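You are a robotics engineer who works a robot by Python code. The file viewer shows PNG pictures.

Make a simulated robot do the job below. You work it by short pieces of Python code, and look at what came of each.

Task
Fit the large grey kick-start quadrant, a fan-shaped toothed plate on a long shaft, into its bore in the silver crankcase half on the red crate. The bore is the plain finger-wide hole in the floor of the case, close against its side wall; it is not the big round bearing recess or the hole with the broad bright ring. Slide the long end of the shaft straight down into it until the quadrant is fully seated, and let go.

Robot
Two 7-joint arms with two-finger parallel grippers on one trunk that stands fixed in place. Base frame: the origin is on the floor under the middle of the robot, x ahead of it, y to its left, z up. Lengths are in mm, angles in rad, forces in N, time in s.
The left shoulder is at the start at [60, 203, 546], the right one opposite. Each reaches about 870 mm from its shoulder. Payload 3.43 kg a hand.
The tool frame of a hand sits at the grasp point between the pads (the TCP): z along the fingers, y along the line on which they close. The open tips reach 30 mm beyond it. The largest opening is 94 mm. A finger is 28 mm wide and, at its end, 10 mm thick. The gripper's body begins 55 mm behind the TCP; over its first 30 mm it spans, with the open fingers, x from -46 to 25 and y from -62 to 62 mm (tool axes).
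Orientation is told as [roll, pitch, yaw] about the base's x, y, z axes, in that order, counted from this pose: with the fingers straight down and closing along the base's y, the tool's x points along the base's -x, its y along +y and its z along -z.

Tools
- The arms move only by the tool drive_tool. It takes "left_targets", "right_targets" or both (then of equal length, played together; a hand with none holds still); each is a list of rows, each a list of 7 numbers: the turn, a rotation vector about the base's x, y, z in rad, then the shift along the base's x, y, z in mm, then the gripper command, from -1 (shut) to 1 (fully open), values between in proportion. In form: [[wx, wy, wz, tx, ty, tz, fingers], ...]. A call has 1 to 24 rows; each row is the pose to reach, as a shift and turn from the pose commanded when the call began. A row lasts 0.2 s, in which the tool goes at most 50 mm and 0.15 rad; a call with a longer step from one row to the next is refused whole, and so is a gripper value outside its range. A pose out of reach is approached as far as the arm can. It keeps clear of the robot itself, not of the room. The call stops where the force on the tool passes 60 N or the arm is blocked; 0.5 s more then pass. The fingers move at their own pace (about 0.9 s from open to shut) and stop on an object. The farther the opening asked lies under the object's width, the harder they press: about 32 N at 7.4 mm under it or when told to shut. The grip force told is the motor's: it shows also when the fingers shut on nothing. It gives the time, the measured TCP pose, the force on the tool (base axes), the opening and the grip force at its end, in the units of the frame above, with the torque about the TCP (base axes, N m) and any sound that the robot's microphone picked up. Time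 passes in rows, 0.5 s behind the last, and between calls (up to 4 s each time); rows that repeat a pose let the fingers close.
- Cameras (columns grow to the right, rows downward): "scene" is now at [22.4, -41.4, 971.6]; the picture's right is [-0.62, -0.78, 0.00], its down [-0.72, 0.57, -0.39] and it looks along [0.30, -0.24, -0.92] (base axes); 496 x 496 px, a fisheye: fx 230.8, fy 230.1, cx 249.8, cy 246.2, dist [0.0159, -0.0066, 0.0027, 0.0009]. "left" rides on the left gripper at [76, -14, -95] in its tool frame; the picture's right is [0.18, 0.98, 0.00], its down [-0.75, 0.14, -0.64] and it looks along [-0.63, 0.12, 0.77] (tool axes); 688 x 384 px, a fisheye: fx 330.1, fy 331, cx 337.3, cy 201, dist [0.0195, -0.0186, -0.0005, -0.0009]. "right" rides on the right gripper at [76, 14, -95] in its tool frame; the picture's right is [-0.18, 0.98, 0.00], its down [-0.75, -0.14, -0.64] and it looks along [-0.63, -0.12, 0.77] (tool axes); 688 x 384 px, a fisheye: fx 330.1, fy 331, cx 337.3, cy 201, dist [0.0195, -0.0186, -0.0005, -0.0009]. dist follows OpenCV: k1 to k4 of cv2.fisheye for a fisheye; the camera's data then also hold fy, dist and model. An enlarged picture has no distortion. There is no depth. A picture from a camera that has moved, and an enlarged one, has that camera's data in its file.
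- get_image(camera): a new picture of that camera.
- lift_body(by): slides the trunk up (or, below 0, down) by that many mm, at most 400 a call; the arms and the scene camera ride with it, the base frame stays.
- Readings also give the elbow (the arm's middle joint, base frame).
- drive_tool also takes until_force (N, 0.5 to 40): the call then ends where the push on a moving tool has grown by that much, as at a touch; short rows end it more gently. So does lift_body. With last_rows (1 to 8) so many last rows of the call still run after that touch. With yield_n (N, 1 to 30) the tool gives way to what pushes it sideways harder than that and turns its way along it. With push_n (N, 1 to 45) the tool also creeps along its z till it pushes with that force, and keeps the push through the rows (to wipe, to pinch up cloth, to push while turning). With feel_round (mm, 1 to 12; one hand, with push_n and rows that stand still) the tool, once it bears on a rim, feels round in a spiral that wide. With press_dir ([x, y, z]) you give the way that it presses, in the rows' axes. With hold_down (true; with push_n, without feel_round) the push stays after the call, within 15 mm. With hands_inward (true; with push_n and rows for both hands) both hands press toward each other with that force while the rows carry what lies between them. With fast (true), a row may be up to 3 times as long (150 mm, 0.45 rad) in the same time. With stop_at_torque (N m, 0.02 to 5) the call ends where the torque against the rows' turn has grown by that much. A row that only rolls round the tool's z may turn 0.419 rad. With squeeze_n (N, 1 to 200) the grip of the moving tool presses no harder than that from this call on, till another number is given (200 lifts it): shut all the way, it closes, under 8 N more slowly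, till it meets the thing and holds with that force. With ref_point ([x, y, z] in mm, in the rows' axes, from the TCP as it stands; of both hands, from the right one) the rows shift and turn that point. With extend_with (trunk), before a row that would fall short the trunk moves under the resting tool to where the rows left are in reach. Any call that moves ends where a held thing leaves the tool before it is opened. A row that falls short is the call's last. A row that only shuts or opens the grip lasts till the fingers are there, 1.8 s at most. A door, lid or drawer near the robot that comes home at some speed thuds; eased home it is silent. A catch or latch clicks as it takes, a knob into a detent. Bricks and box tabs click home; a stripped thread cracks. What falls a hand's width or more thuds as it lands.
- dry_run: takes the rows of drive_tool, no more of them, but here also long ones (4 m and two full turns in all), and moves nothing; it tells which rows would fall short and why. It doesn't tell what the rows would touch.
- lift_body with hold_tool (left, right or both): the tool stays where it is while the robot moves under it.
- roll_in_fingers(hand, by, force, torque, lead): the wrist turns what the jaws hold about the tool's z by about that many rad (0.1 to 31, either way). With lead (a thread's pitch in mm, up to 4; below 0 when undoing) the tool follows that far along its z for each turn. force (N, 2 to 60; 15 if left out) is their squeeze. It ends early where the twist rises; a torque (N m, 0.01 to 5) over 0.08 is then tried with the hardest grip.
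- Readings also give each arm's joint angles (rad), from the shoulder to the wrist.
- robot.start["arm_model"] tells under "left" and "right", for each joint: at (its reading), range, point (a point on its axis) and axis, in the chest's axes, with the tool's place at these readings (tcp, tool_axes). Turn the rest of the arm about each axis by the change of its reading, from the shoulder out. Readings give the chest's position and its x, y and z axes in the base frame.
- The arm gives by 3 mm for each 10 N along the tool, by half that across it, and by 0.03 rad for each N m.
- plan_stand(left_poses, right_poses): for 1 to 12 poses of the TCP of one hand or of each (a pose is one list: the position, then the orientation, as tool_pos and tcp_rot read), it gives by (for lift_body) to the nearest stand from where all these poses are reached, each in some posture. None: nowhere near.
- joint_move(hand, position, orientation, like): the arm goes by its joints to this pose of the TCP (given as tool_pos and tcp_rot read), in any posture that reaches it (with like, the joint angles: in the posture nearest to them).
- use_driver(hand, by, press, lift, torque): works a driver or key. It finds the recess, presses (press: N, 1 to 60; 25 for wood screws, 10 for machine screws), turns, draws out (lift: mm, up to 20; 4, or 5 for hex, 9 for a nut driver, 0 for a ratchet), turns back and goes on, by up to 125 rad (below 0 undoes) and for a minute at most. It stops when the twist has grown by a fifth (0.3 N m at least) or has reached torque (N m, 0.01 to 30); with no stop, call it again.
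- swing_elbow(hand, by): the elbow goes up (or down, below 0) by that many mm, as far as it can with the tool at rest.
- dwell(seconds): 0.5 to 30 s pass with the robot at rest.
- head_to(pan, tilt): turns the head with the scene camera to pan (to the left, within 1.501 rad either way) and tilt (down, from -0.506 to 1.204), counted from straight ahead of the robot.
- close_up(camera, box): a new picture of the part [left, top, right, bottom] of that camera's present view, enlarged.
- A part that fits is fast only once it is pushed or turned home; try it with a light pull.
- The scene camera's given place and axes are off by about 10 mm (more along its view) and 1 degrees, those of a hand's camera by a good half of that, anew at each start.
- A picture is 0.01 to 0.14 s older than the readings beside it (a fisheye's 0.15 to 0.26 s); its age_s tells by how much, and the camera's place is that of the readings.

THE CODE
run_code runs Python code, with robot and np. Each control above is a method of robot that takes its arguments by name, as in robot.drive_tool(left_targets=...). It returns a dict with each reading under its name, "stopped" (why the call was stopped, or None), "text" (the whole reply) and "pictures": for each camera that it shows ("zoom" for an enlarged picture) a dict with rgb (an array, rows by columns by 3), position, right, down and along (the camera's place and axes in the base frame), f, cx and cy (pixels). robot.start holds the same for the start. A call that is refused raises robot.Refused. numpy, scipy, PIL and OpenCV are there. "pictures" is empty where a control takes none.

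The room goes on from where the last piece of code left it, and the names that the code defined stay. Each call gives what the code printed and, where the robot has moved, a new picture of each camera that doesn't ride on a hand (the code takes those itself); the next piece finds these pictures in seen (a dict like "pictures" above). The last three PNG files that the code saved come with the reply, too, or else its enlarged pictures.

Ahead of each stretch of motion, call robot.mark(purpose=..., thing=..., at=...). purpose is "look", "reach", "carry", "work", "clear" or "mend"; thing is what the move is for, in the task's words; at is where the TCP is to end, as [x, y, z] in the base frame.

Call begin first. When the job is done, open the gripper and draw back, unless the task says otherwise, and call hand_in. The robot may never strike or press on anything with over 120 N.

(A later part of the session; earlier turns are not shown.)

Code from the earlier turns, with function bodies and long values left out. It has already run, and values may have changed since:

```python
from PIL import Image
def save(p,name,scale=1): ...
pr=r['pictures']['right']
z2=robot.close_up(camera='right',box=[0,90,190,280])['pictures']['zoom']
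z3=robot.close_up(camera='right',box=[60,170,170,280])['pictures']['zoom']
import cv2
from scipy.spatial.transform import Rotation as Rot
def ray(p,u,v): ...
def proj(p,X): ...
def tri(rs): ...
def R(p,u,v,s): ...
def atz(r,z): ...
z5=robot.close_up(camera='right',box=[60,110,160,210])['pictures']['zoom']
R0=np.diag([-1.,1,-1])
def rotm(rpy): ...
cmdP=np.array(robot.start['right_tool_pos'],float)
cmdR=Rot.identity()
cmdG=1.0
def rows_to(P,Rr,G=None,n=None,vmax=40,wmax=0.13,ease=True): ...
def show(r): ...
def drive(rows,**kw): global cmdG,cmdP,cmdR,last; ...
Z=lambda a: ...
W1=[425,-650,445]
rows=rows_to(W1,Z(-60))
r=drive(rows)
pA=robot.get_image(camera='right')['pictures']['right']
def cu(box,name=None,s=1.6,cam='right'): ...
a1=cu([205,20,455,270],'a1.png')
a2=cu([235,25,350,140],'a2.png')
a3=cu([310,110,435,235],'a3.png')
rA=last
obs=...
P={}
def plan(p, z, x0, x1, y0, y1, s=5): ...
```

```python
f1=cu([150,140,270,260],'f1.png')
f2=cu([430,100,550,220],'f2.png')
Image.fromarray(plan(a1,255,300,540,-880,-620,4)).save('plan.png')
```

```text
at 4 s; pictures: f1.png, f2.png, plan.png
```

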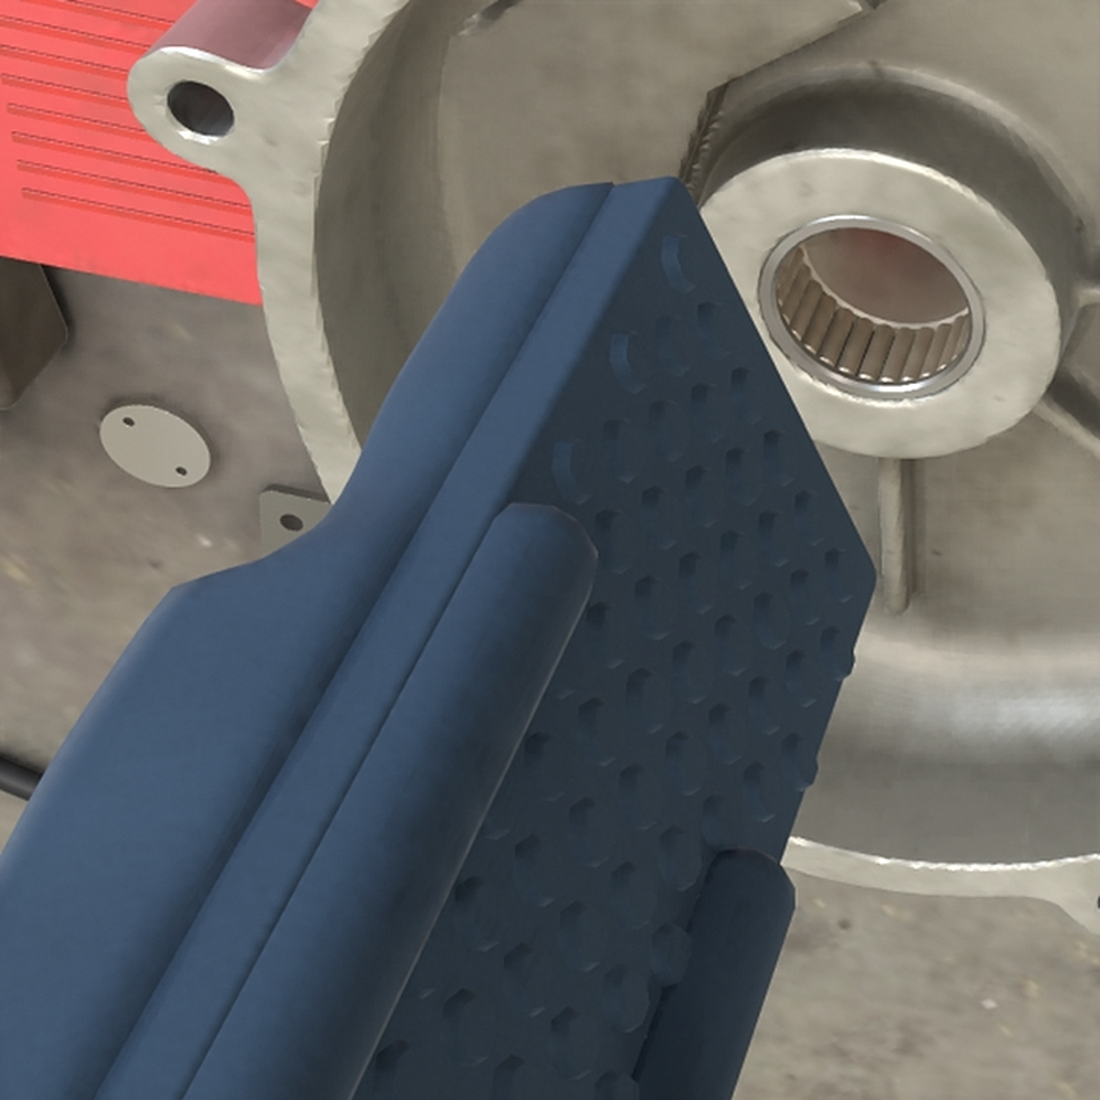

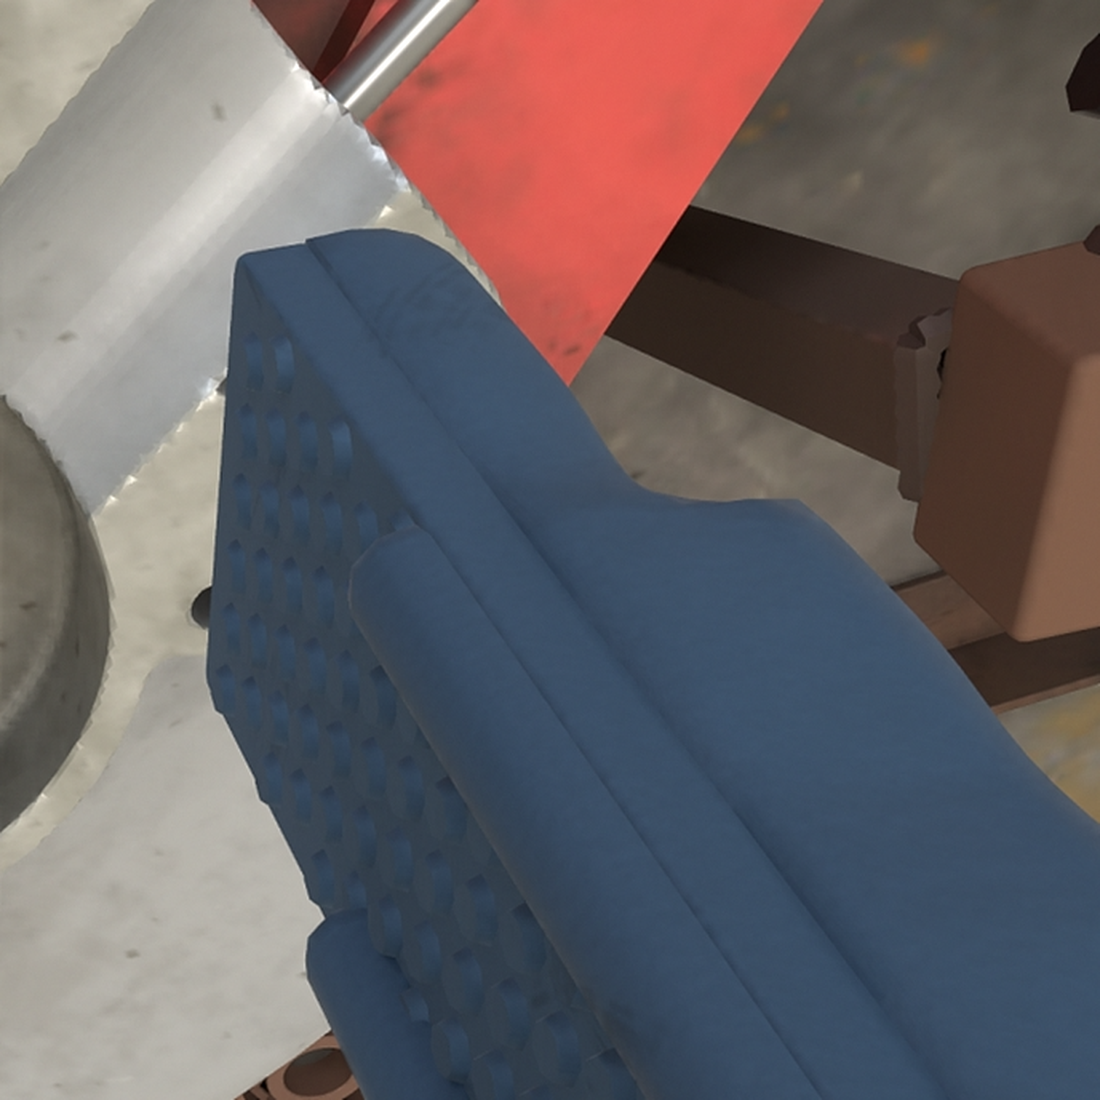

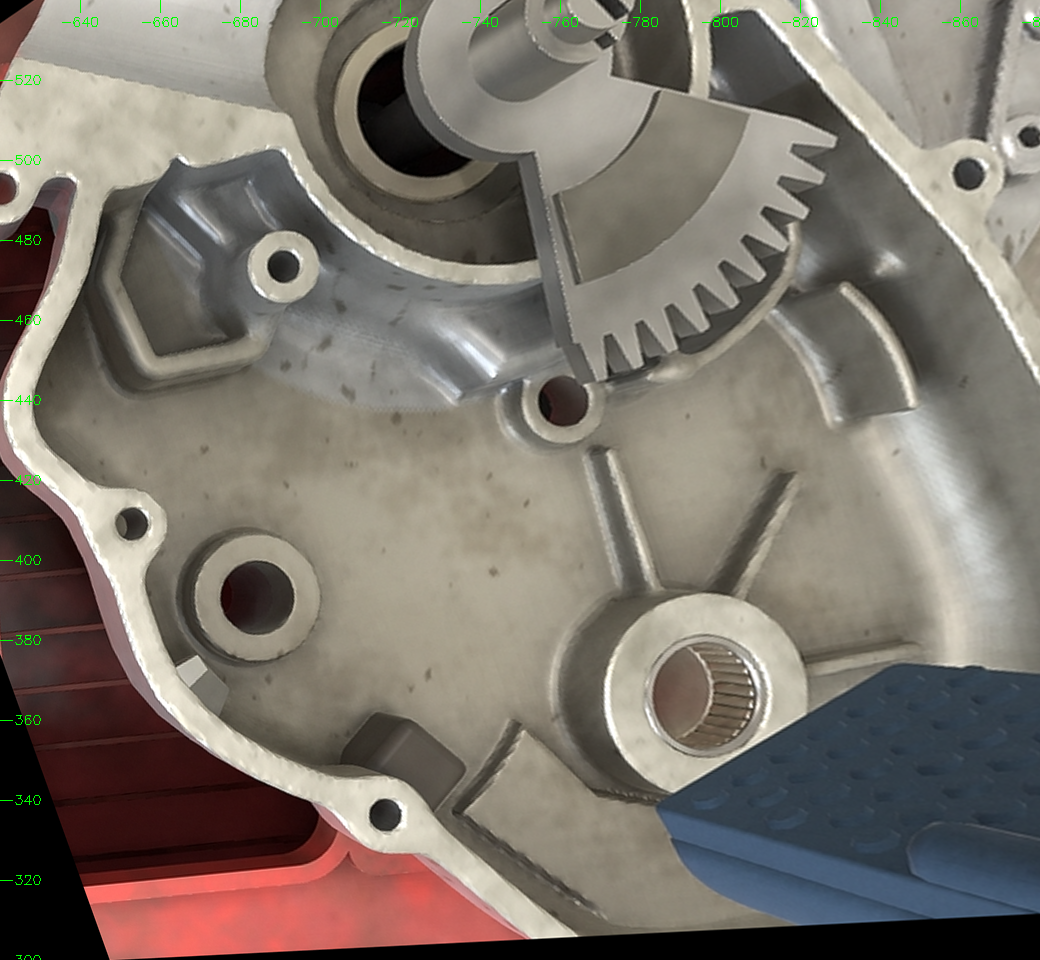

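```python
from scipy.optimize import least_squares
# nominal camera in tool frame
RtA=rotm(rA['right_tcp_rot']); PtA=np.array(rA['right_tool_pos'])
def camR(p): 
    M=np.stack([p['right'],p['down'],p['along']],1); U,_,V=np.linalg.svd(M); return U@V
Rc0=RtA.T@camR(a1); tc0=RtA.T@(a1['position']-PtA); print(tc0,Rc0)
def toolpose(p):
    Rt=camR(p)@Rc0.T; return Rt,np.array(p['position'])-Rt@tc0
def fix(p,c,tool=False,dp=None):
    Rt,Pt=toolpose(p)
    if tool: Rt,Pt=np.eye(3),np.zeros(3)
    if dp is not None: Rt=Rot.from_rotvec(dp[3:]).as_matrix()@Rt; Pt=Pt+dp[:3]
    M=Rt@Rot.from_rotvec(c[3:6]).as_matrix()@Rc0
    q=dict(p); q['position']=Pt+Rt@(tc0+c[:3]); q['right'],q['down'],q['along']=M.T
    return q
def px(u,v,s=1.6): return np.array([(u+.5)/s-.5,(v+.5)/s-.5])
c0=np.zeros(6)
for nm,(u1,u2) in {'near':((678,178),(238,256)),'far':((877,578),(206,680)),'rib':((598,553),(349,590)),'ribfar':((795,900),(306,950))}.items():
    o1,d1=R(fix(f1,c0,True),*u1,1.6); o2,d2=R(fix(f2,c0,True),*u2,1.6)
    print(nm,*tri([(o1+[0,47,0],d1),(o2-[0,47,0],d2)]))
obs['b6']=[(z2,269,283),(f1,200,108)]
obs['brg']=[(z2,508,469),(f1,872,305)]
rim=['b1','b2','b3','b4','b5','b6']
fing=[(f1,678,178,1,-1,93.9),(f2,238,256,1,1,93.9),(f1,877,578,-1,-1,93.9),(f2,206,680,-1,1,93.9)]
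def BA(obs,usef=True,verbose=True):
    keys=[k for k in obs if len(obs[k])>1]
    views=sorted({tuple(np.round(p['position'],0)) for k in keys for p,_,_ in obs[k]}); nv=len(views)
    X0=np.concatenate([np.zeros(6),[13,0.5,29.7],np.zeros(6*nv)]+[tri([R(p,u,v,1.6) for p,u,v in obs[k]])[0] for k in keys])
    def res(X,det=False):
        c=X[:6]; w,e,zt=X[6:9]; dv=X[9:9+6*nv].reshape(nv,6); pts=dict(zip(keys,X[9+6*nv:].reshape(-1,3)))
        out=[c[:3]/4,c[3:]/0.008,[(w-13)/2,(e-0.5)/0.7,(zt-29.7)/0.5],(dv[:,:3]/0.3).ravel(),(dv[:,3:]/0.001).ravel()]
        D={}
        for k in keys:
            for p,u,v in obs[k]:
                q=fix(p,c,dp=dv[views.index(tuple(np.round(p['position'],0)))]); d=proj(q,pts[k])[0]-px(u,v); out.append(d/1.0); D.setdefault(k,[]).append(np.round(d,1).tolist())
        zs=np.array([pts[k][2] for k in rim]); out.append((zs-zs.mean())/0.5)
        if usef:
            for p,u,v,sx,sy,W in fing:
                d=proj(fix(p,c,True),np.array([sx*w,sy*(W/2+e),zt]))[0]-px(u,v); out.append(d/3); D.setdefault('f',[]).append(np.round(d,1).tolist())
        return (pts,D,dv) if det else np.concatenate(out)
    s=least_squares(res,X0,loss='soft_l1',x_scale='jac')
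    pts,D,dv=res(s.x,True); sd=np.sqrt(np.diag(np.linalg.inv(s.jac.T@s.jac)))
    if verbose:
        print('cam',s.x[:3],np.degrees(s.x[3:6]),'sd',sd[:3],np.degrees(sd[3:6]),'fing',s.x[6:9],D.get('f'))
        print(dv[:,:3],np.degrees(dv[:,3:]))
        for k in keys: print(k,pts[k],D[k])
    return s.x[:6],pts
cal,P=BA(obs)
```

```text
[ 76.11  14.32 -96.13] [[-0.18 -0.75 -0.63]
 [ 0.98 -0.14 -0.12]
 [ 0.   -0.64  0.77]]
near [19.62  2.91 12.84] [0.14, 0.14]
far [-7.19  2.94 13.14] [0.18, 0.18]
rib [12.64  2.28 -7.86] [0.24, 0.24]
ribfar [-10.24   2.34  -7.91] [0.63, 0.63]
cam [-5.27 -2.24 16.3 ] [ 0.18 -0.28  0.17] sd [1.05 0.42 1.37] [0.13 0.2  0.17] fing [13.45  0.39 29.64] [[0.0, -1.3], [-0.3, 1.0], [-0.4, -1.7], [1.0, 1.5]]
[[ 0.07  0.03  0.14]
 [-0.07 -0.03 -0.14]] [[-0.03 -0.    0.11]
 [ 0.01 -0.01 -0.05]]
b1 [ 408.05 -650.88  273.18] [[-0.5, 0.3], [0.1, -0.2]]
b2 [ 343.98 -706.61  273.32] [[-0.1, -0.1], [0.1, -0.0]]
b3 [ 420.78 -872.16  273.25] [[-0.5, 0.2], [0.3, -0.3]]
b4 [ 484.64 -836.3   273.31] [[0.7, 0.3], [-0.6, 0.2]]
b5 [ 537.48 -792.02  273.23] [[0.1, 0.3], [-0.1, -0.1]]
boss [ 465.09 -684.85  272.87] [[-0.2, -0.2], [0.2, -0.0]]
small [ 439.19 -765.12  244.5 ] [[0.2, 0.1], [-0.2, 0.1]]
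brg [ 367.28 -792.6   253.02] [[-0.2, -0.1], [0.1, -0.0]]
top [ 508.62 -733.1   306.05] [[-0.8, -0.7], [0.6, -0.0]]
bore [ 391.28 -688.54  246.43] [[-0.2, -0.1], [0.2, -0.1]]
notch1 [ 487.83 -736.23  279.86] [[-0.3, -0.3], [0.3, -0.0]]
tooth1 [ 438.42 -749.73  279.35] [[0.2, 0.1], [-0.2, 0.1]]
toothN [ 490.85 -802.14  279.5 ] [[2.3, 0.8], [-1.4, 0.2]]
pk1 [ 458.98 -744.98  280.03] [[0.3, 0.2], [-0.3, 0.1]]
pk2 [ 495.02 -780.81  282.4 ] [[0.5, 0.3], [-0.4, 0.1]]
pk3 [ 479.   -742.03  277.13] [[1.6, 0.9], [-1.0, 0.1]]
pk4 [ 500.08 -761.89  281.99] [[-0.9, -0.7], [0.7, -0.1]]
b6 [ 293.17 -775.31  273.52] [[-0.8, -1.1], [0.7, -0.2]]
at 4 s; pictures: none, as the robot has not moved
```

```python
W2=[508.5,-733,368]
rows=rows_to(W2,Z(-100),G=0.0,n=9)
robot.mark(purpose='reach',thing='kick-start quadrant',at=W2)
rB=drive(rows)
pB=robot.get_image(camera='right')['pictures']['right']; save(pB,'b.png',2)
print(toolpose(pB)[1], toolpose(pA)[1], toolpose(pr)[1])
for k in P: print(k,proj(fix(pB,cal),P[k])[0])
```

```text
t 5.6
stopped None
right_tool_pos [485.3, -710.7, 389.5]
right_tcp_rot [-0.003, 0.0, -1.573]
right_contact_force [0.0, 0.4, -0.6]
right_torque [-0.01, 0.0, -0.01]
right_width 53.0
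right_grip_force 0.1
right_joint angles [0.773, 1.124, -0.422, 0.241, 0.164, 1.522, 0.679]
right_elbow [280.0, -466.7, 579.7]
chest position [1.0, -1.8, 547.1]
[ 485.63 -711.62  389.56] [ 423.  -650.3  447.3] [ 351.2  -401.05  457.84]
b1 [194.83  23.39]
b2 [148.05 124.49]
b3 [303.93 262.3 ]
b4 [366.62 226.96]
b5 [428.3  175.54]
boss [298.1   50.08]
small [295.14 145.42]
brg [224.23 192.22]
top [387.88 133.52]
bore [205.61  71.23]
notch1 [351.03 123.02]
tooth1 [282.68 152.79]
toothN [369.35 199.96]
pk1 [310.14 142.13]
pk2 [371.61 179.02]
pk3 [339.1  131.07]
pk4 [375.43 155.28]
b6 [141.16 204.47]
at 6 s; pictures: scene, b.png
```

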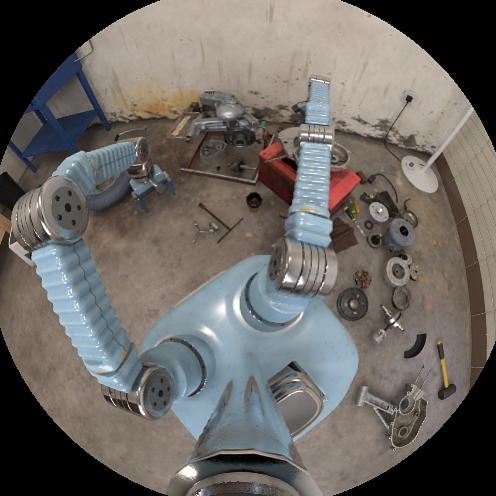

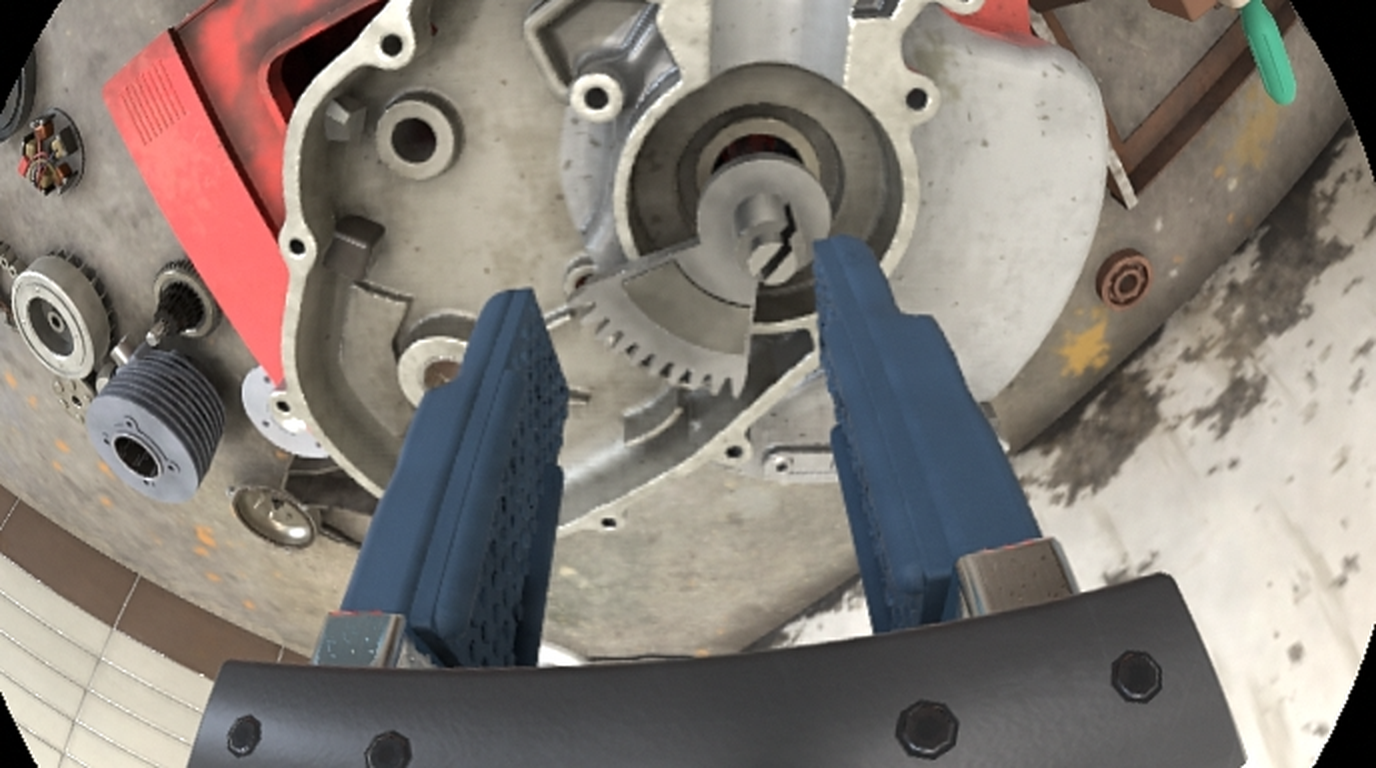

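```python
print(rB['text'])
b1=cu([125,5,325,205],'b1.png')
b2=cu([270,55,440,225],'b2.png')
b3=cu([340,70,425,155],'b3.png')
print(robot.dry_run(right_targets=[[0,0,0,0,0,0,0]])['text'])
print(robot.plan_stand(right_poses=[[508.5,-733,315,0,0,-1.57]]))
```

```text
t: 5.6
left_tool_pos: [527.2, -57.5, 410.2]
left_tcp_rot: [0.002, 0.001, 0.0]
left_contact_force: [0.2, -0.3, -0.4]
left_torque: [-0.03, -0.02, 0.01]
left_width: 93.9
left_grip_force: 0.1
left_joint angles: [-0.635, 0.92, -0.175, 1.475, -0.204, 0.941, 0.653]
left_elbow: [300.1, 106.1, 774.9]
right_tool_pos: [485.3, -710.7, 389.5]
right_tcp_rot: [-0.003, 0.0, -1.573]
right_contact_force: [0.0, 0.4, -0.6]
right_torque: [-0.01, 0.0, -0.01]
right_width: 53.0
right_grip_force: 0.1
right_joint angles: [0.773, 1.124, -0.422, 0.241, 0.164, 1.522, 0.679]
right_elbow: [280.0, -466.7, 579.7]
right hand out of reach, approached as far as the arm can: row 7 (row 7: the arm is stretched; short by 19.0 mm and 0.087 rad)
right joints allow a turn about the tool's z of: [2.269, -3.665]
trunk travel left (down, up): [-101.0, 149.0]
chest position: [1.0, -1.8, 547.1]
chest axes: [[1.0, 0.0, -0.0029], [0.0, 1.0, 0.0023], [0.0029, -0.0023, 1.0]]
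head pan, tilt: [-0.674, 1.168]
every row is in reach
{'stopped': None, 'text': 'by: None', 'by': None, 'pictures': {}}
at 6 s; pictures: scene, b1.png, b2.png, b3.png
```

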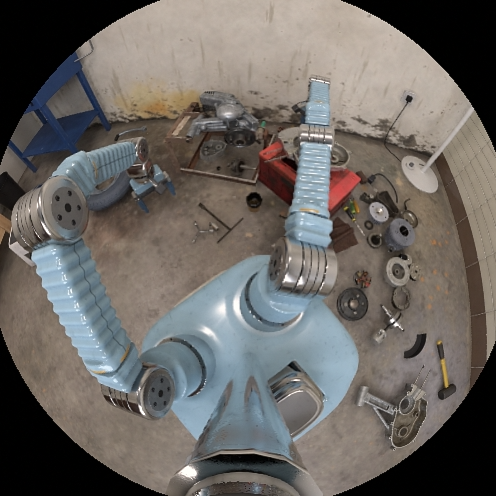

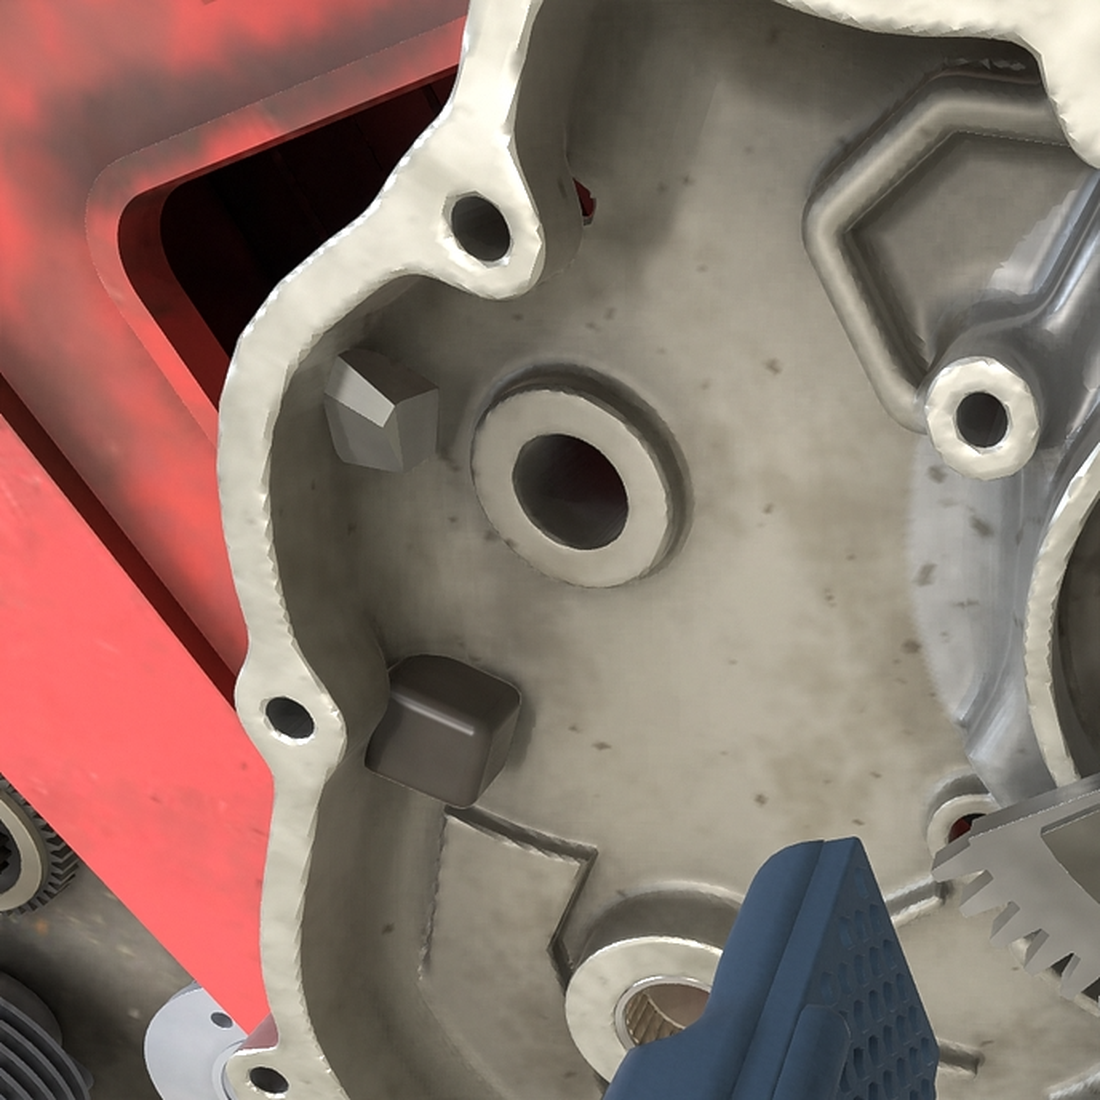

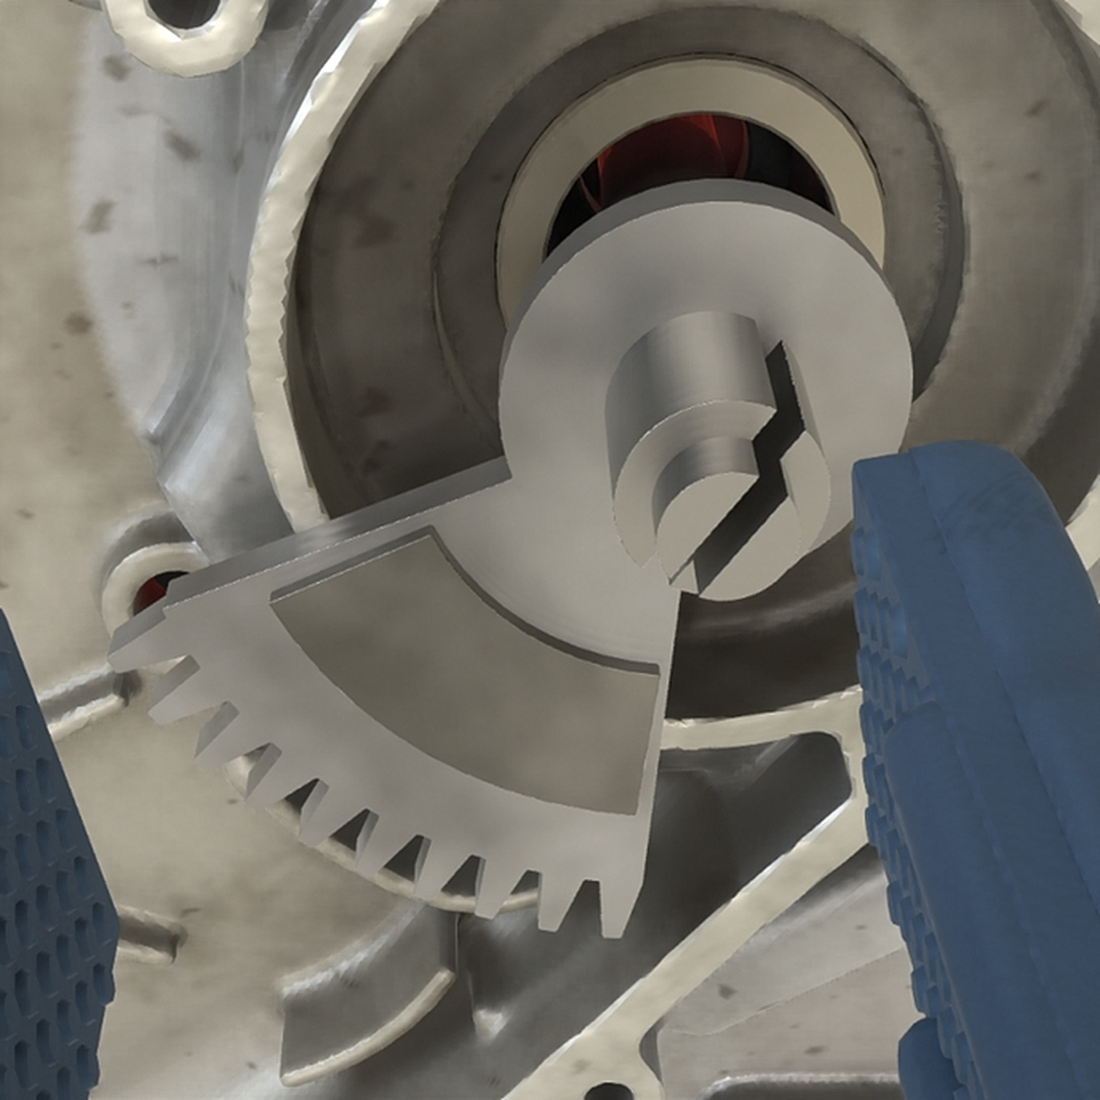

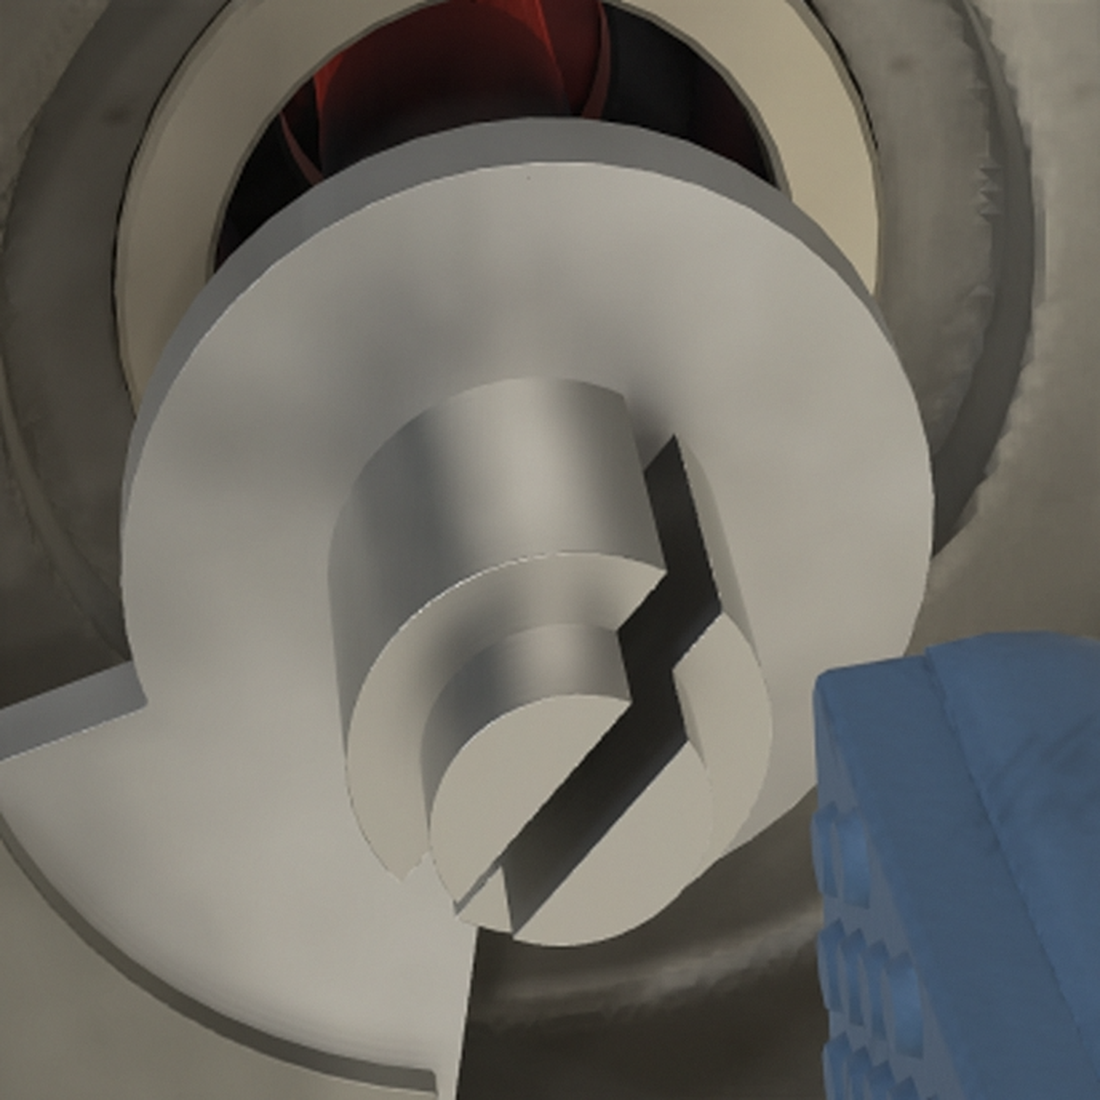

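```python
b4=cu([280,190,400,310],'b4.png')
b5=cu([215,125,315,225],'b5.png')
obs['b1'].append((b1,481,228)); obs['b2'].append((b1,290,718)); obs['b6'].append((b1,269,1081)); obs['boss'].append((b1,982,419)); obs['bore'].append((b1,570.5,491.5))
obs['notch1'].append((b3,147,707)); obs['top'].append((b3,571,820))
obs['toothN']=[(a3,360,986),(b2,620,938)]
obs['pk2'].append((b2,637,814))
obs['pk4'].append((b2,659,665))
obs['pk3']=[(a3,455,573),(b2,430,526)]
obs['pk1'].append((b2,272,591))
obs['tooth1'].append((b2,107,657))
obs['s1']=[(a3,826,708),(b3,631,703)]
obs['s2']=[(a3,836,739),(b3,688,740)]
obs['s3']=[(a3,713,756),(b3,455,914)]
obs['s4']=[(a3,719,780),(b3,513,936)]
obs['s5']=[(a3,852,661),(b3,667,572)]
obs['s6']=[(a3,861,686),(b3,722,612)]
obs['s1']=[(a3,829,716),(b3,631,703)]
obs['anchor1']=[(a2,474,404),(b1,395,404)]
obs['anchor2']=[(a2,435,415),(b1,384,427)]
obs['spot1']=[(a2,321,879),(b1,601,746)]
obs['spot2']=[(a2,933,586),(b1,771,367)]
obs['spot3']=[(a2,503,1062),(b1,760,800)]
obs['rubber']=[(a2,226,812),(b1,478,733)]
obs['ribc']=[(a2,186,1018),(b1,585,862)]
fing+= [(b3,816,673,1,1,53.0),(b1,858,837,1,-1,53.0)]
cal,P=BA(obs)
for p,r_ in [(pr,robot.start),(pA,rA),(pB,rB)]:
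    Rt=rotm(r_['right_tcp_rot']); print(Rt.T@(p['position']-np.array(r_['right_tool_pos'])), np.degrees(Rot.from_matrix(toolpose(p)[0]@Rt.T).as_rotvec()))
```

```text
cam [-4.64 -2.57 16.01] [ 0.06 -0.46  0.09] sd [0.63 0.28 0.91] [0.1  0.14 0.12] fing [13.57  0.6  29.64] [[-0.6, -2.2], [0.5, 0.1], [-0.5, -1.7], [0.9, 1.2], [-0.6, 1.1], [0.8, -0.4]]
[[ 0.05  0.06  0.13]
 [-0.03  0.02 -0.98]
 [-0.02 -0.08  0.2 ]] [[-0.02 -0.01  0.05]
 [ 0.03 -0.01 -0.06]
 [-0.02  0.02  0.02]]
b1 [ 408.55 -650.84  272.61] [[-0.2, 0.0], [0.4, -0.0], [-0.2, 0.1]]
b2 [ 344.39 -706.58  272.83] [[-0.1, -0.0], [-0.1, -0.0], [0.1, -0.1]]
b3 [ 421.44 -872.49  272.67] [[-0.5, 0.5], [0.2, -0.5]]
b4 [ 485.44 -836.73  272.77] [[0.7, 0.4], [-0.6, 0.2]]
b5 [ 538.38 -792.32  272.82] [[0.5, 0.2], [-0.3, 0.1]]
boss [ 465.4  -684.46  273.11] [[-0.3, -0.1], [0.2, -0.3], [0.1, 0.3]]
small [ 439.87 -765.26  243.98] [[0.3, 0.2], [-0.2, 0.1]]
brg [ 367.85 -793.02  252.08] [[-0.1, -0.0], [0.1, -0.0]]
top [ 508.15 -731.67  307.33] [[-1.3, 0.1], [0.2, -1.8], [0.2, 0.2]]
bore [ 391.86 -688.65  245.68] [[0.2, -0.5], [0.5, 0.3], [-0.6, 0.2]]
notch1 [ 488.04 -735.86  280.26] [[-1.0, 0.1], [-0.5, 0.3], [0.2, -0.5]]
tooth1 [ 438.96 -749.79  278.93] [[0.5, 0.1], [-0.3, 0.3], [-0.1, -0.0]]
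toothN [ 491.2  -800.74  280.69] [[0.0, -0.1], [0.0, 0.1]]
pk1 [ 459.54 -744.83  279.72] [[1.1, 0.1], [0.1, -0.4], [-0.2, 1.5]]
pk2 [ 495.64 -780.76  282.17] [[1.1, 0.4], [-0.3, -0.2], [-0.1, 0.5]]
pk3 [ 478.43 -739.42  280.76] [[-0.0, 0.1], [0.0, -0.1]]
pk4 [ 500.47 -761.25  282.22] [[-0.1, -0.4], [1.1, -1.2], [-0.1, 4.0]]
b6 [ 293.69 -775.37  272.9 ] [[-0.9, -0.5], [0.5, -0.1], [-0.0, -0.2]]
s1 [ 511.28 -725.44  308.65] [[-0.3, 0.6], [0.0, -0.3]]
s2 [ 513.8  -728.3   307.75] [[0.1, -0.1], [-0.0, 0.0]]
s3 [ 502.14 -733.74  310.48] [[-0.6, 5.8], [0.0, -0.6]]
s4 [ 504.79 -736.86  308.16] [[0.0, -0.1], [-0.0, 0.0]]
s5 [ 514.09 -723.07  301.14] [[-0.1, 0.2], [0.0, -0.1]]
s6 [ 516.48 -725.58  301.13] [[0.1, -0.1], [-0.0, 0.1]]
anchor1 [ 378.83 -669.66  259.57] [[0.4, -0.5], [-0.1, 1.4]]
anchor2 [ 375.44 -672.07  259.26] [[0.2, -0.2], [-0.1, 0.4]]
spot1 [ 372.07 -734.9   237.59] [[0.1, -0.1], [-0.0, 0.2]]
spot2 [ 428.67 -678.59  237.85] [[-0.2, 0.2], [0.1, -0.4]]
spot3 [ 397.76 -751.43  237.55] [[-0.1, 0.1], [0.0, -0.2]]
rubber [ 362.65 -720.53  256.96] [[-0.1, 0.2], [0.0, -0.3]]
ribc [ 360.57 -755.25  242.96] [[-0.2, 0.3], [0.0, -0.7]]
[ 76.7   13.99 -96.2 ] [-0.01  0.02 -0.31]
[ 76.11  14.32 -96.13] [ 0. -0. -0.]
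[ 75.33  14.85 -96.04] [-0.12 -0.03 -0.18]
at 6 s; pictures: b4.png, b5.png
```

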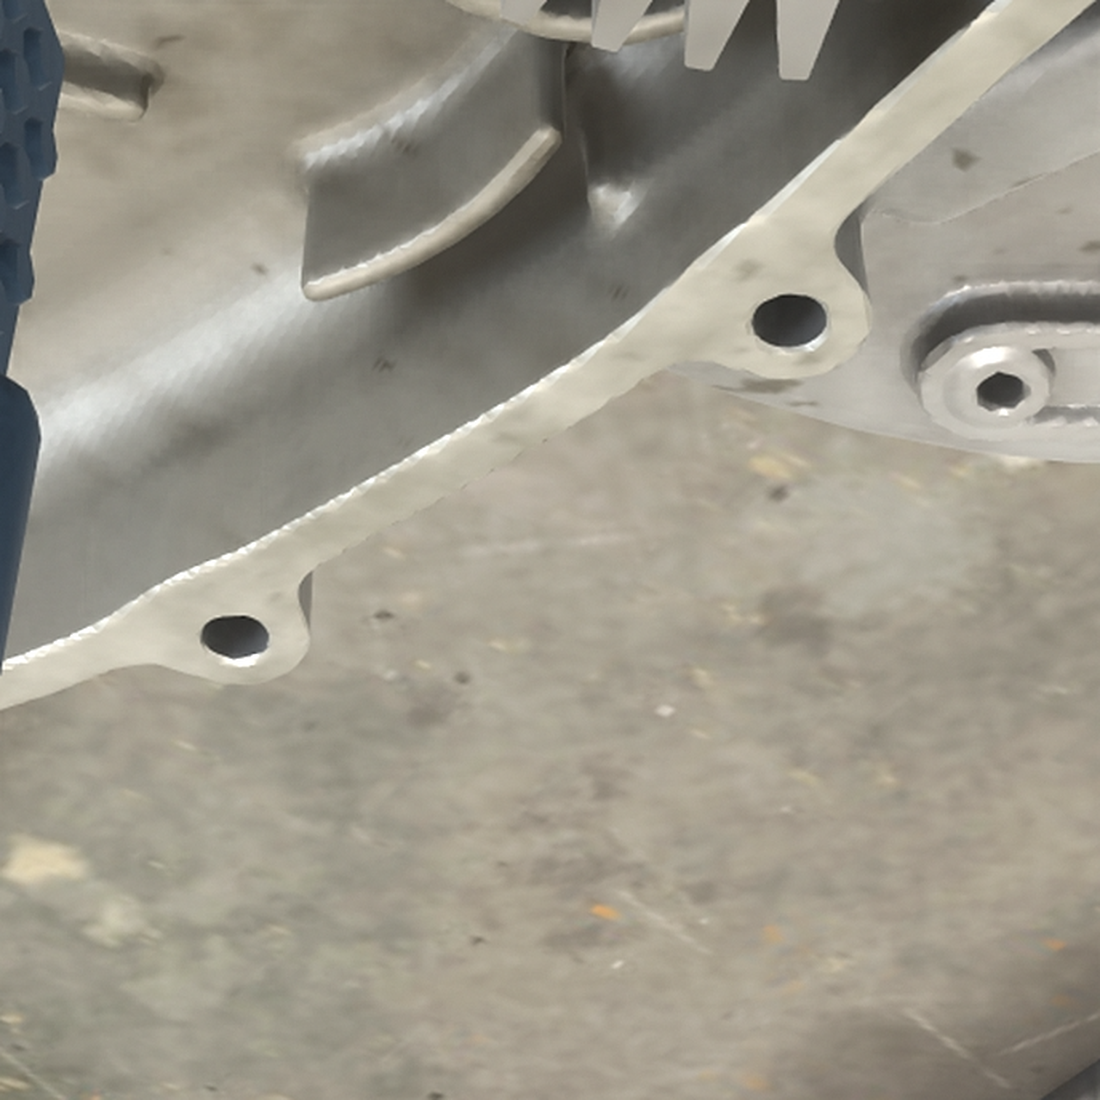

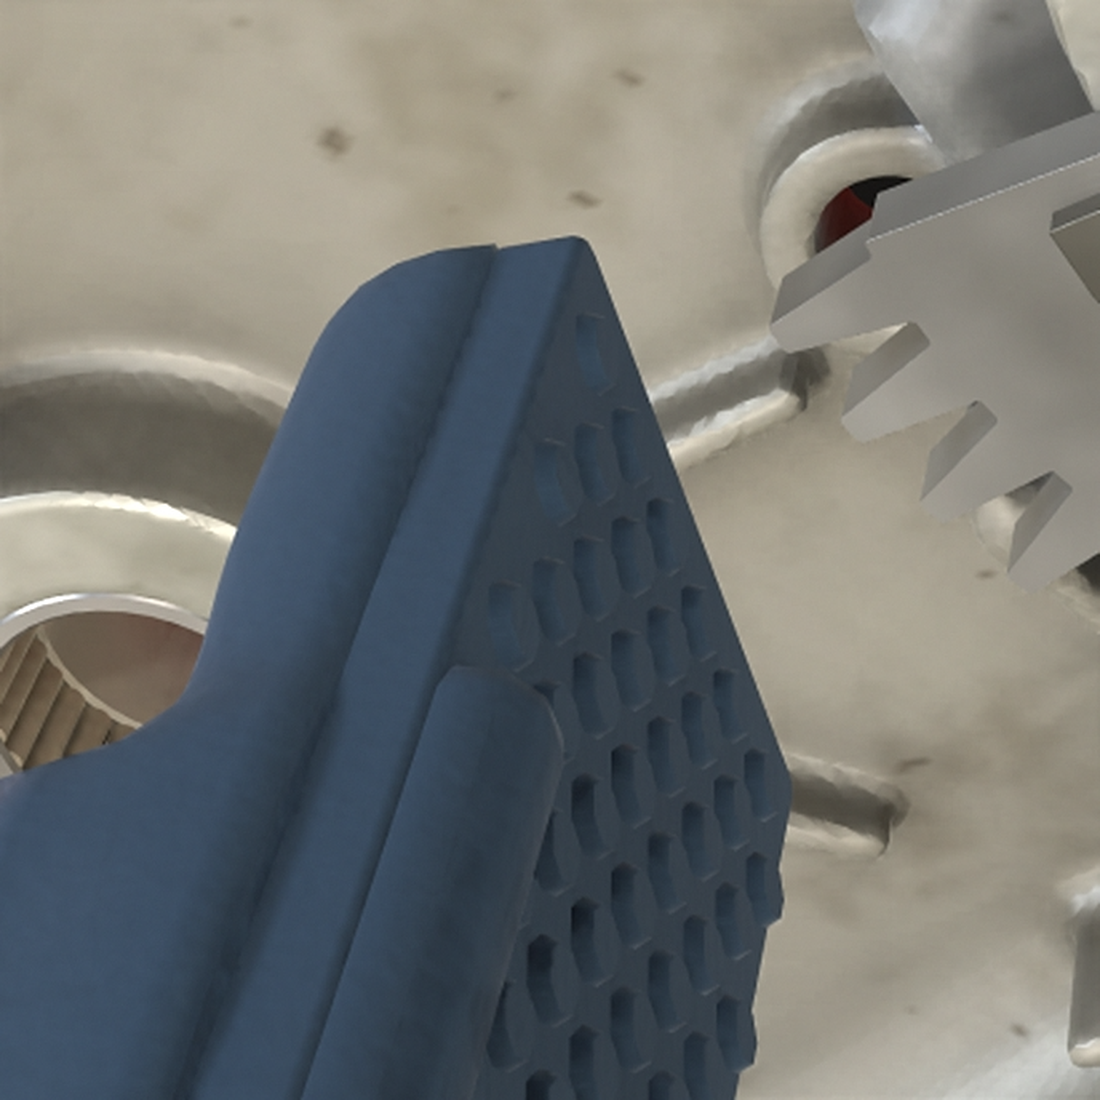

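```python
obs['b3'].append((b4,235,637)); obs['b4'].append((b4,790,321))
for k in ['s3','pk4']: obs.pop(k)
obs['top']=[(z3,618,730),(a3,771,749),(b3,571,820)]
obs['pk1']=obs['pk1'][:2]+[(b5,1053,211)]
obs['root1']=[(a3,166,523),(b5,868,240),(z3,416,411)]
fing+=[(b5,583,236,1,-1,53.0),(b5,791,784,-1,-1,53.0)]
cal,P=BA(obs)
circ={ 'hub':[(b3,123,590),(b3,150,450),(b3,250,295),(b3,400,195),(b3,550,162),(b3,700,189),(b3,830,283),(b3,917,420),(b3,932,520),(b3,915,625),
 (a3,560,540),(a3,620,476),(a3,700,437),(a3,770,429),(a3,860,454),(a3,920,510),(a3,936,575),(a3,915,655),(a3,880,695),
 (z3,640,556),(z3,700,562),(z3,760,590),(z3,800,630),(z3,809,665),(z3,780,692),(z3,740,696)],
 'base':[(b3,330,560),(b3,365,466),(b3,450,397),(b3,540,376),(b3,620,393),(b3,675,433),(a3,648,590),(a3,680,537),(a3,745,516),(a3,800,529),(z3,660,597),(z3,700,598),(z3,740,620)],
 'sh':[(b3,346,770),(b3,375,665),(b3,450,585),(b3,560,551),(b3,665,571),(b3,722,612),(b3,771,720),(b3,401,880),(a3,662,700),(a3,690,655),(a3,760,627),(a3,820,638),(a3,852,661),(a3,861,686),(z3,595,673),(z3,625,669),(z3,670,685),(z3,697,716)],
 'top':[(b3,428,835),(b3,460,750),(b3,520,705),(b3,580,694),(b3,631,703),(b3,688,740),(b3,711,810),(b3,640,924),(b3,565,946),(b3,513,936),(b3,455,914),(a3,706,745),(a3,730,711),(a3,775,697),(a3,815,706),(a3,836,745),(a3,810,787),(a3,765,799),(a3,719,780),(z3,590,709),(z3,620,710),(z3,650,729),(z3,630,752),(z3,600,746)]}
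plate=[P[k] for k in ['notch1','tooth1','toothN','pk1','pk2','pk3','root1']]
def hit(r,X,n):
    o,d=r; return o+d*((X-o)@n)/(d@n)
def resq(x):
    C=x[:3]; n=np.array([x[3],x[4],1]); n/=np.linalg.norm(n)
    g={'hub':(x[5],0),'base':(x[6],0),'sh':(x[6],x[8]),'top':(x[7],x[9])}
    out=[]
    for k,L in circ.items():
        r_,h=g[k]
        for p,u,v in L: out.append(np.linalg.norm(hit(R(fix(p,cal),u,v,1.6),C+n*h,n)-C-n*h)-r_)
    out+=[0.5*(q-C)@n for q in plate]
    return np.array(out)
s=least_squares(resq,[508,-731,281,0,0,20,10,6,20,27],loss='soft_l1',f_scale=0.3); Q=s.x; print(Q,np.degrees(Q[3:5]),np.std(s.fun))
bo=[(a2,487,580),(a2,573,500),(a2,659,590),(a2,575,671),(a2,512,525),(a2,633,645),(b1,513,480),(b1,560,434),(b1,628,503),(b1,580,549)]
B=np.array([atz(R(fix(p,cal),u,v,1.6),P['bore'][2]) for p,u,v in bo])
s=least_squares(lambda x:np.linalg.norm(B[:,:2]-x[:2],axis=1)-x[2],[391,-688,9]); print(s.x,s.fun)
```

```text
cam [-4.74 -2.4  16.  ] [ 0.12 -0.44  0.09] sd [0.56 0.26 0.85] [0.09 0.12 0.11] fing [13.49  0.63 29.64] [[-1.1, -2.4], [0.5, 0.5], [-1.6, -3.1], [1.1, 0.5], [-0.8, 1.5], [0.4, -0.4], [0.9, -1.0], [0.0, 1.2]]
[[ 0.05  0.08  0.11]
 [ 0.03  0.06 -0.87]
 [-0.08 -0.15  0.23]] [[-0.01 -0.01  0.06]
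 [ 0.01 -0.02 -0.06]
 [-0.    0.02  0.02]]
b1 [ 408.51 -650.89  272.96] [[-0.3, 0.0], [0.3, 0.1], [-0.2, 0.0]]
b2 [ 344.4  -706.59  273.21] [[-0.1, -0.0], [-0.1, -0.0], [0.1, -0.1]]
b3 [ 421.52 -873.09  273.06] [[-1.0, 0.6], [0.1, 0.5], [-0.0, -0.4]]
b4 [ 485.57 -837.    273.1 ] [[0.7, 0.4], [-0.5, 0.8], [-0.1, -0.1]]
b5 [ 538.17 -792.1   273.26] [[0.6, -0.0], [-0.3, 0.2]]
boss [ 465.32 -684.45  273.44] [[-0.4, -0.1], [0.3, -0.2], [0.1, 0.2]]
small [ 439.76 -765.09  244.52] [[0.3, 0.2], [-0.2, 0.1]]
brg [ 367.84 -792.88  252.63] [[-0.1, -0.0], [0.0, -0.0]]
top [ 508.03 -731.46  307.83] [[-1.4, 0.4], [-0.1, -1.5], [0.2, 0.1]]
bore [ 391.82 -688.65  246.08] [[0.1, -0.5], [0.5, 0.2], [-0.6, 0.2]]
notch1 [ 487.94 -735.73  280.66] [[-1.0, 0.0], [-0.4, 0.3], [0.2, -0.5]]
tooth1 [ 438.92 -749.69  279.33] [[0.7, 0.0], [-0.2, 0.3], [-0.2, 0.1]]
toothN [ 491.09 -800.53  281.06] [[0.1, -0.3], [0.0, 0.4]]
pk1 [ 459.41 -744.49  280.27] [[1.4, 0.1], [0.3, -1.0], [-0.2, 1.1]]
pk2 [ 495.51 -780.51  282.63] [[1.2, 0.3], [-0.2, -0.2], [-0.2, 0.8]]
pk3 [ 478.34 -739.32  281.1 ] [[-0.0, 0.0], [0.0, -0.0]]
b6 [ 293.71 -775.37  273.31] [[-0.8, -0.6], [0.5, -0.1], [0.0, -0.1]]
s1 [ 511.17 -725.35  308.96] [[-0.4, 0.7], [0.0, -0.3]]
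s2 [ 513.68 -728.21  308.06] [[-0.0, 0.0], [0.0, -0.0]]
s4 [ 504.69 -736.75  308.47] [[0.0, -0.0], [-0.0, 0.0]]
s5 [ 513.96 -722.98  301.46] [[-0.2, 0.3], [0.0, -0.1]]
s6 [ 516.35 -725.48  301.45] [[0.0, -0.0], [-0.0, 0.0]]
anchor1 [ 378.81 -669.67  259.97] [[0.4, -0.5], [-0.1, 1.3]]
anchor2 [ 375.42 -672.09  259.66] [[0.1, -0.2], [-0.1, 0.3]]
spot1 [ 372.04 -734.85  238.05] [[0.1, -0.2], [-0.0, 0.3]]
spot2 [ 428.58 -678.59  238.26] [[-0.2, 0.2], [0.1, -0.4]]
spot3 [ 397.71 -751.35  238.  ] [[-0.0, 0.0], [0.0, -0.0]]
rubber [ 362.64 -720.51  257.38] [[-0.1, 0.1], [0.0, -0.3]]
ribc [ 360.56 -755.2   243.41] [[-0.1, 0.3], [0.0, -0.6]]
root1 [ 447.07 -744.61  279.57] [[0.1, -0.0], [-0.0, 0.0], [-0.1, -0.1]]
[ 508.72 -731.69  281.02   -0.02    0.01   20.93   10.2     6.66   19.7
   26.7 ] [-1.4   0.39] 0.4561893867258458
[ 391.92 -688.96    8.96] [ 0.44 -0.24 -0.13  0.39 -0.28 -0.43 -0.05  0.43  0.23 -0.38]
at 6 s; pictures: none, as the robot has not moved
```

```python
nq=np.array([-0.028,0.008,1]); nq/=np.linalg.norm(nq)
def align(a,b):
    v=np.cross(a,b); s=np.linalg.norm(v); return Rot.from_rotvec(v/s*np.arctan2(s,a@b)) if s>1e-9 else Rot.identity()
up=np.array([0,0,1.])
def grasp(psi,th,h=4.9):
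    Rg=align(up,nq)*Z(psi)*Rot.from_euler('y',-th,degrees=True)
    return Q[:3]+nq*h-(Rg.as_matrix()@R0)@np.array([3,0,30]),Rg
def row(Pp,Rr,g): return [*map(float,(Rr*cmdR.inv()).as_rotvec()),*map(float,np.array(Pp)-cmdP),float(g)]
def sync(r):
    global cmdP,cmdR
    cmdP=np.array(r['right_tool_pos'],float); cmdR=Rot.from_euler('xyz',r['right_tcp_rot'])
sync(rB); cmdG=53/47-1
for psi,th in [(-80,12),(-80,14),(-80,16),(-85,16),(-80,18)]:
    Pg,Rg=grasp(psi,th)
    Ri=Z(52)*align(nq,up)*Rg; Pi=P['bore']+[0,0,7+4.9]-(Ri.as_matrix()@R0)@np.array([3,0,30])
    rows=[row(Pg+[0,0,35],Rg,0),row(Pg,Rg,0),row(Pg+[0,0,60],Rg,0),row(Pg+[0,0,120],Rg,0),row(Pi+[0,0,140],Ri,0),row(Pi,Ri,0)]
    wr=Pg-(Rg.as_matrix()@R0)[:,2]*205
    print(psi,th,Pg,Pi,np.linalg.norm(wr-[60,-203.5,548]),robot.dry_run(right_targets=rows)['text'])
im=plan(fix(b1,cal),273,330,470,-780,-630,6)
def pp(x,y): return (int((-630-y)*6),int((470-x)*6))
bx,by=P['bore'][:2]
cv2.circle(im,pp(bx,by),21*6,(255,255,0),1)
for sg in (1,-1):
    pts=[pp(*(P['bore']+Z(-28).apply([a,sg*b,0]))[:2]) for a,b in [(-11,10),(17,10),(17,24),(-11,24)]]
    cv2.polylines(im,[np.array(pts)],True,(0,0,255),1)
for k in ['anchor1','anchor2','rubber']: cv2.circle(im,pp(*P[k][:2]),4,(255,0,0),-1)
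for a in (-114,-50): cv2.line(im,pp(bx,by),pp(bx+72*np.cos(np.radians(a)),by+72*np.sin(np.radians(a))),(255,255,0),1)
Image.fromarray(im).save('plan.png')
im=plan(fix(b1,cal),246,330,470,-780,-630,6)
for rr in (21,72): cv2.circle(im,pp(bx,by),rr*6,(255,255,0),1)
for a in (-114,-50): cv2.line(im,pp(bx,by),pp(bx+72*np.cos(np.radians(a)),by+72*np.sin(np.radians(a))),(255,255,0),1)
Image.fromarray(im).save('plan2.png')
```

```text
-80 12 [ 507.17 -728.16  315.83] [ 388.9  -687.1   287.94] 648.8339517310617 every row is in reach
-80 14 [ 507.   -727.13  315.69] [ 387.98 -686.61  287.81] 642.2032930380268 every row is in reach
-80 16 [ 506.82 -726.11  315.5 ] [ 387.06 -686.12  287.64] 635.6871568275108 every row is in reach
-85 16 [ 507.29 -726.05  315.51] [ 387.3  -685.72  287.64] 638.8101413048036 every row is in reach
-80 18 [ 506.65 -725.1   315.28] [ 386.15 -685.64  287.43] 629.2971613424313 every row is in reach
at 6 s; pictures: scene, plan.png, plan2.png
```

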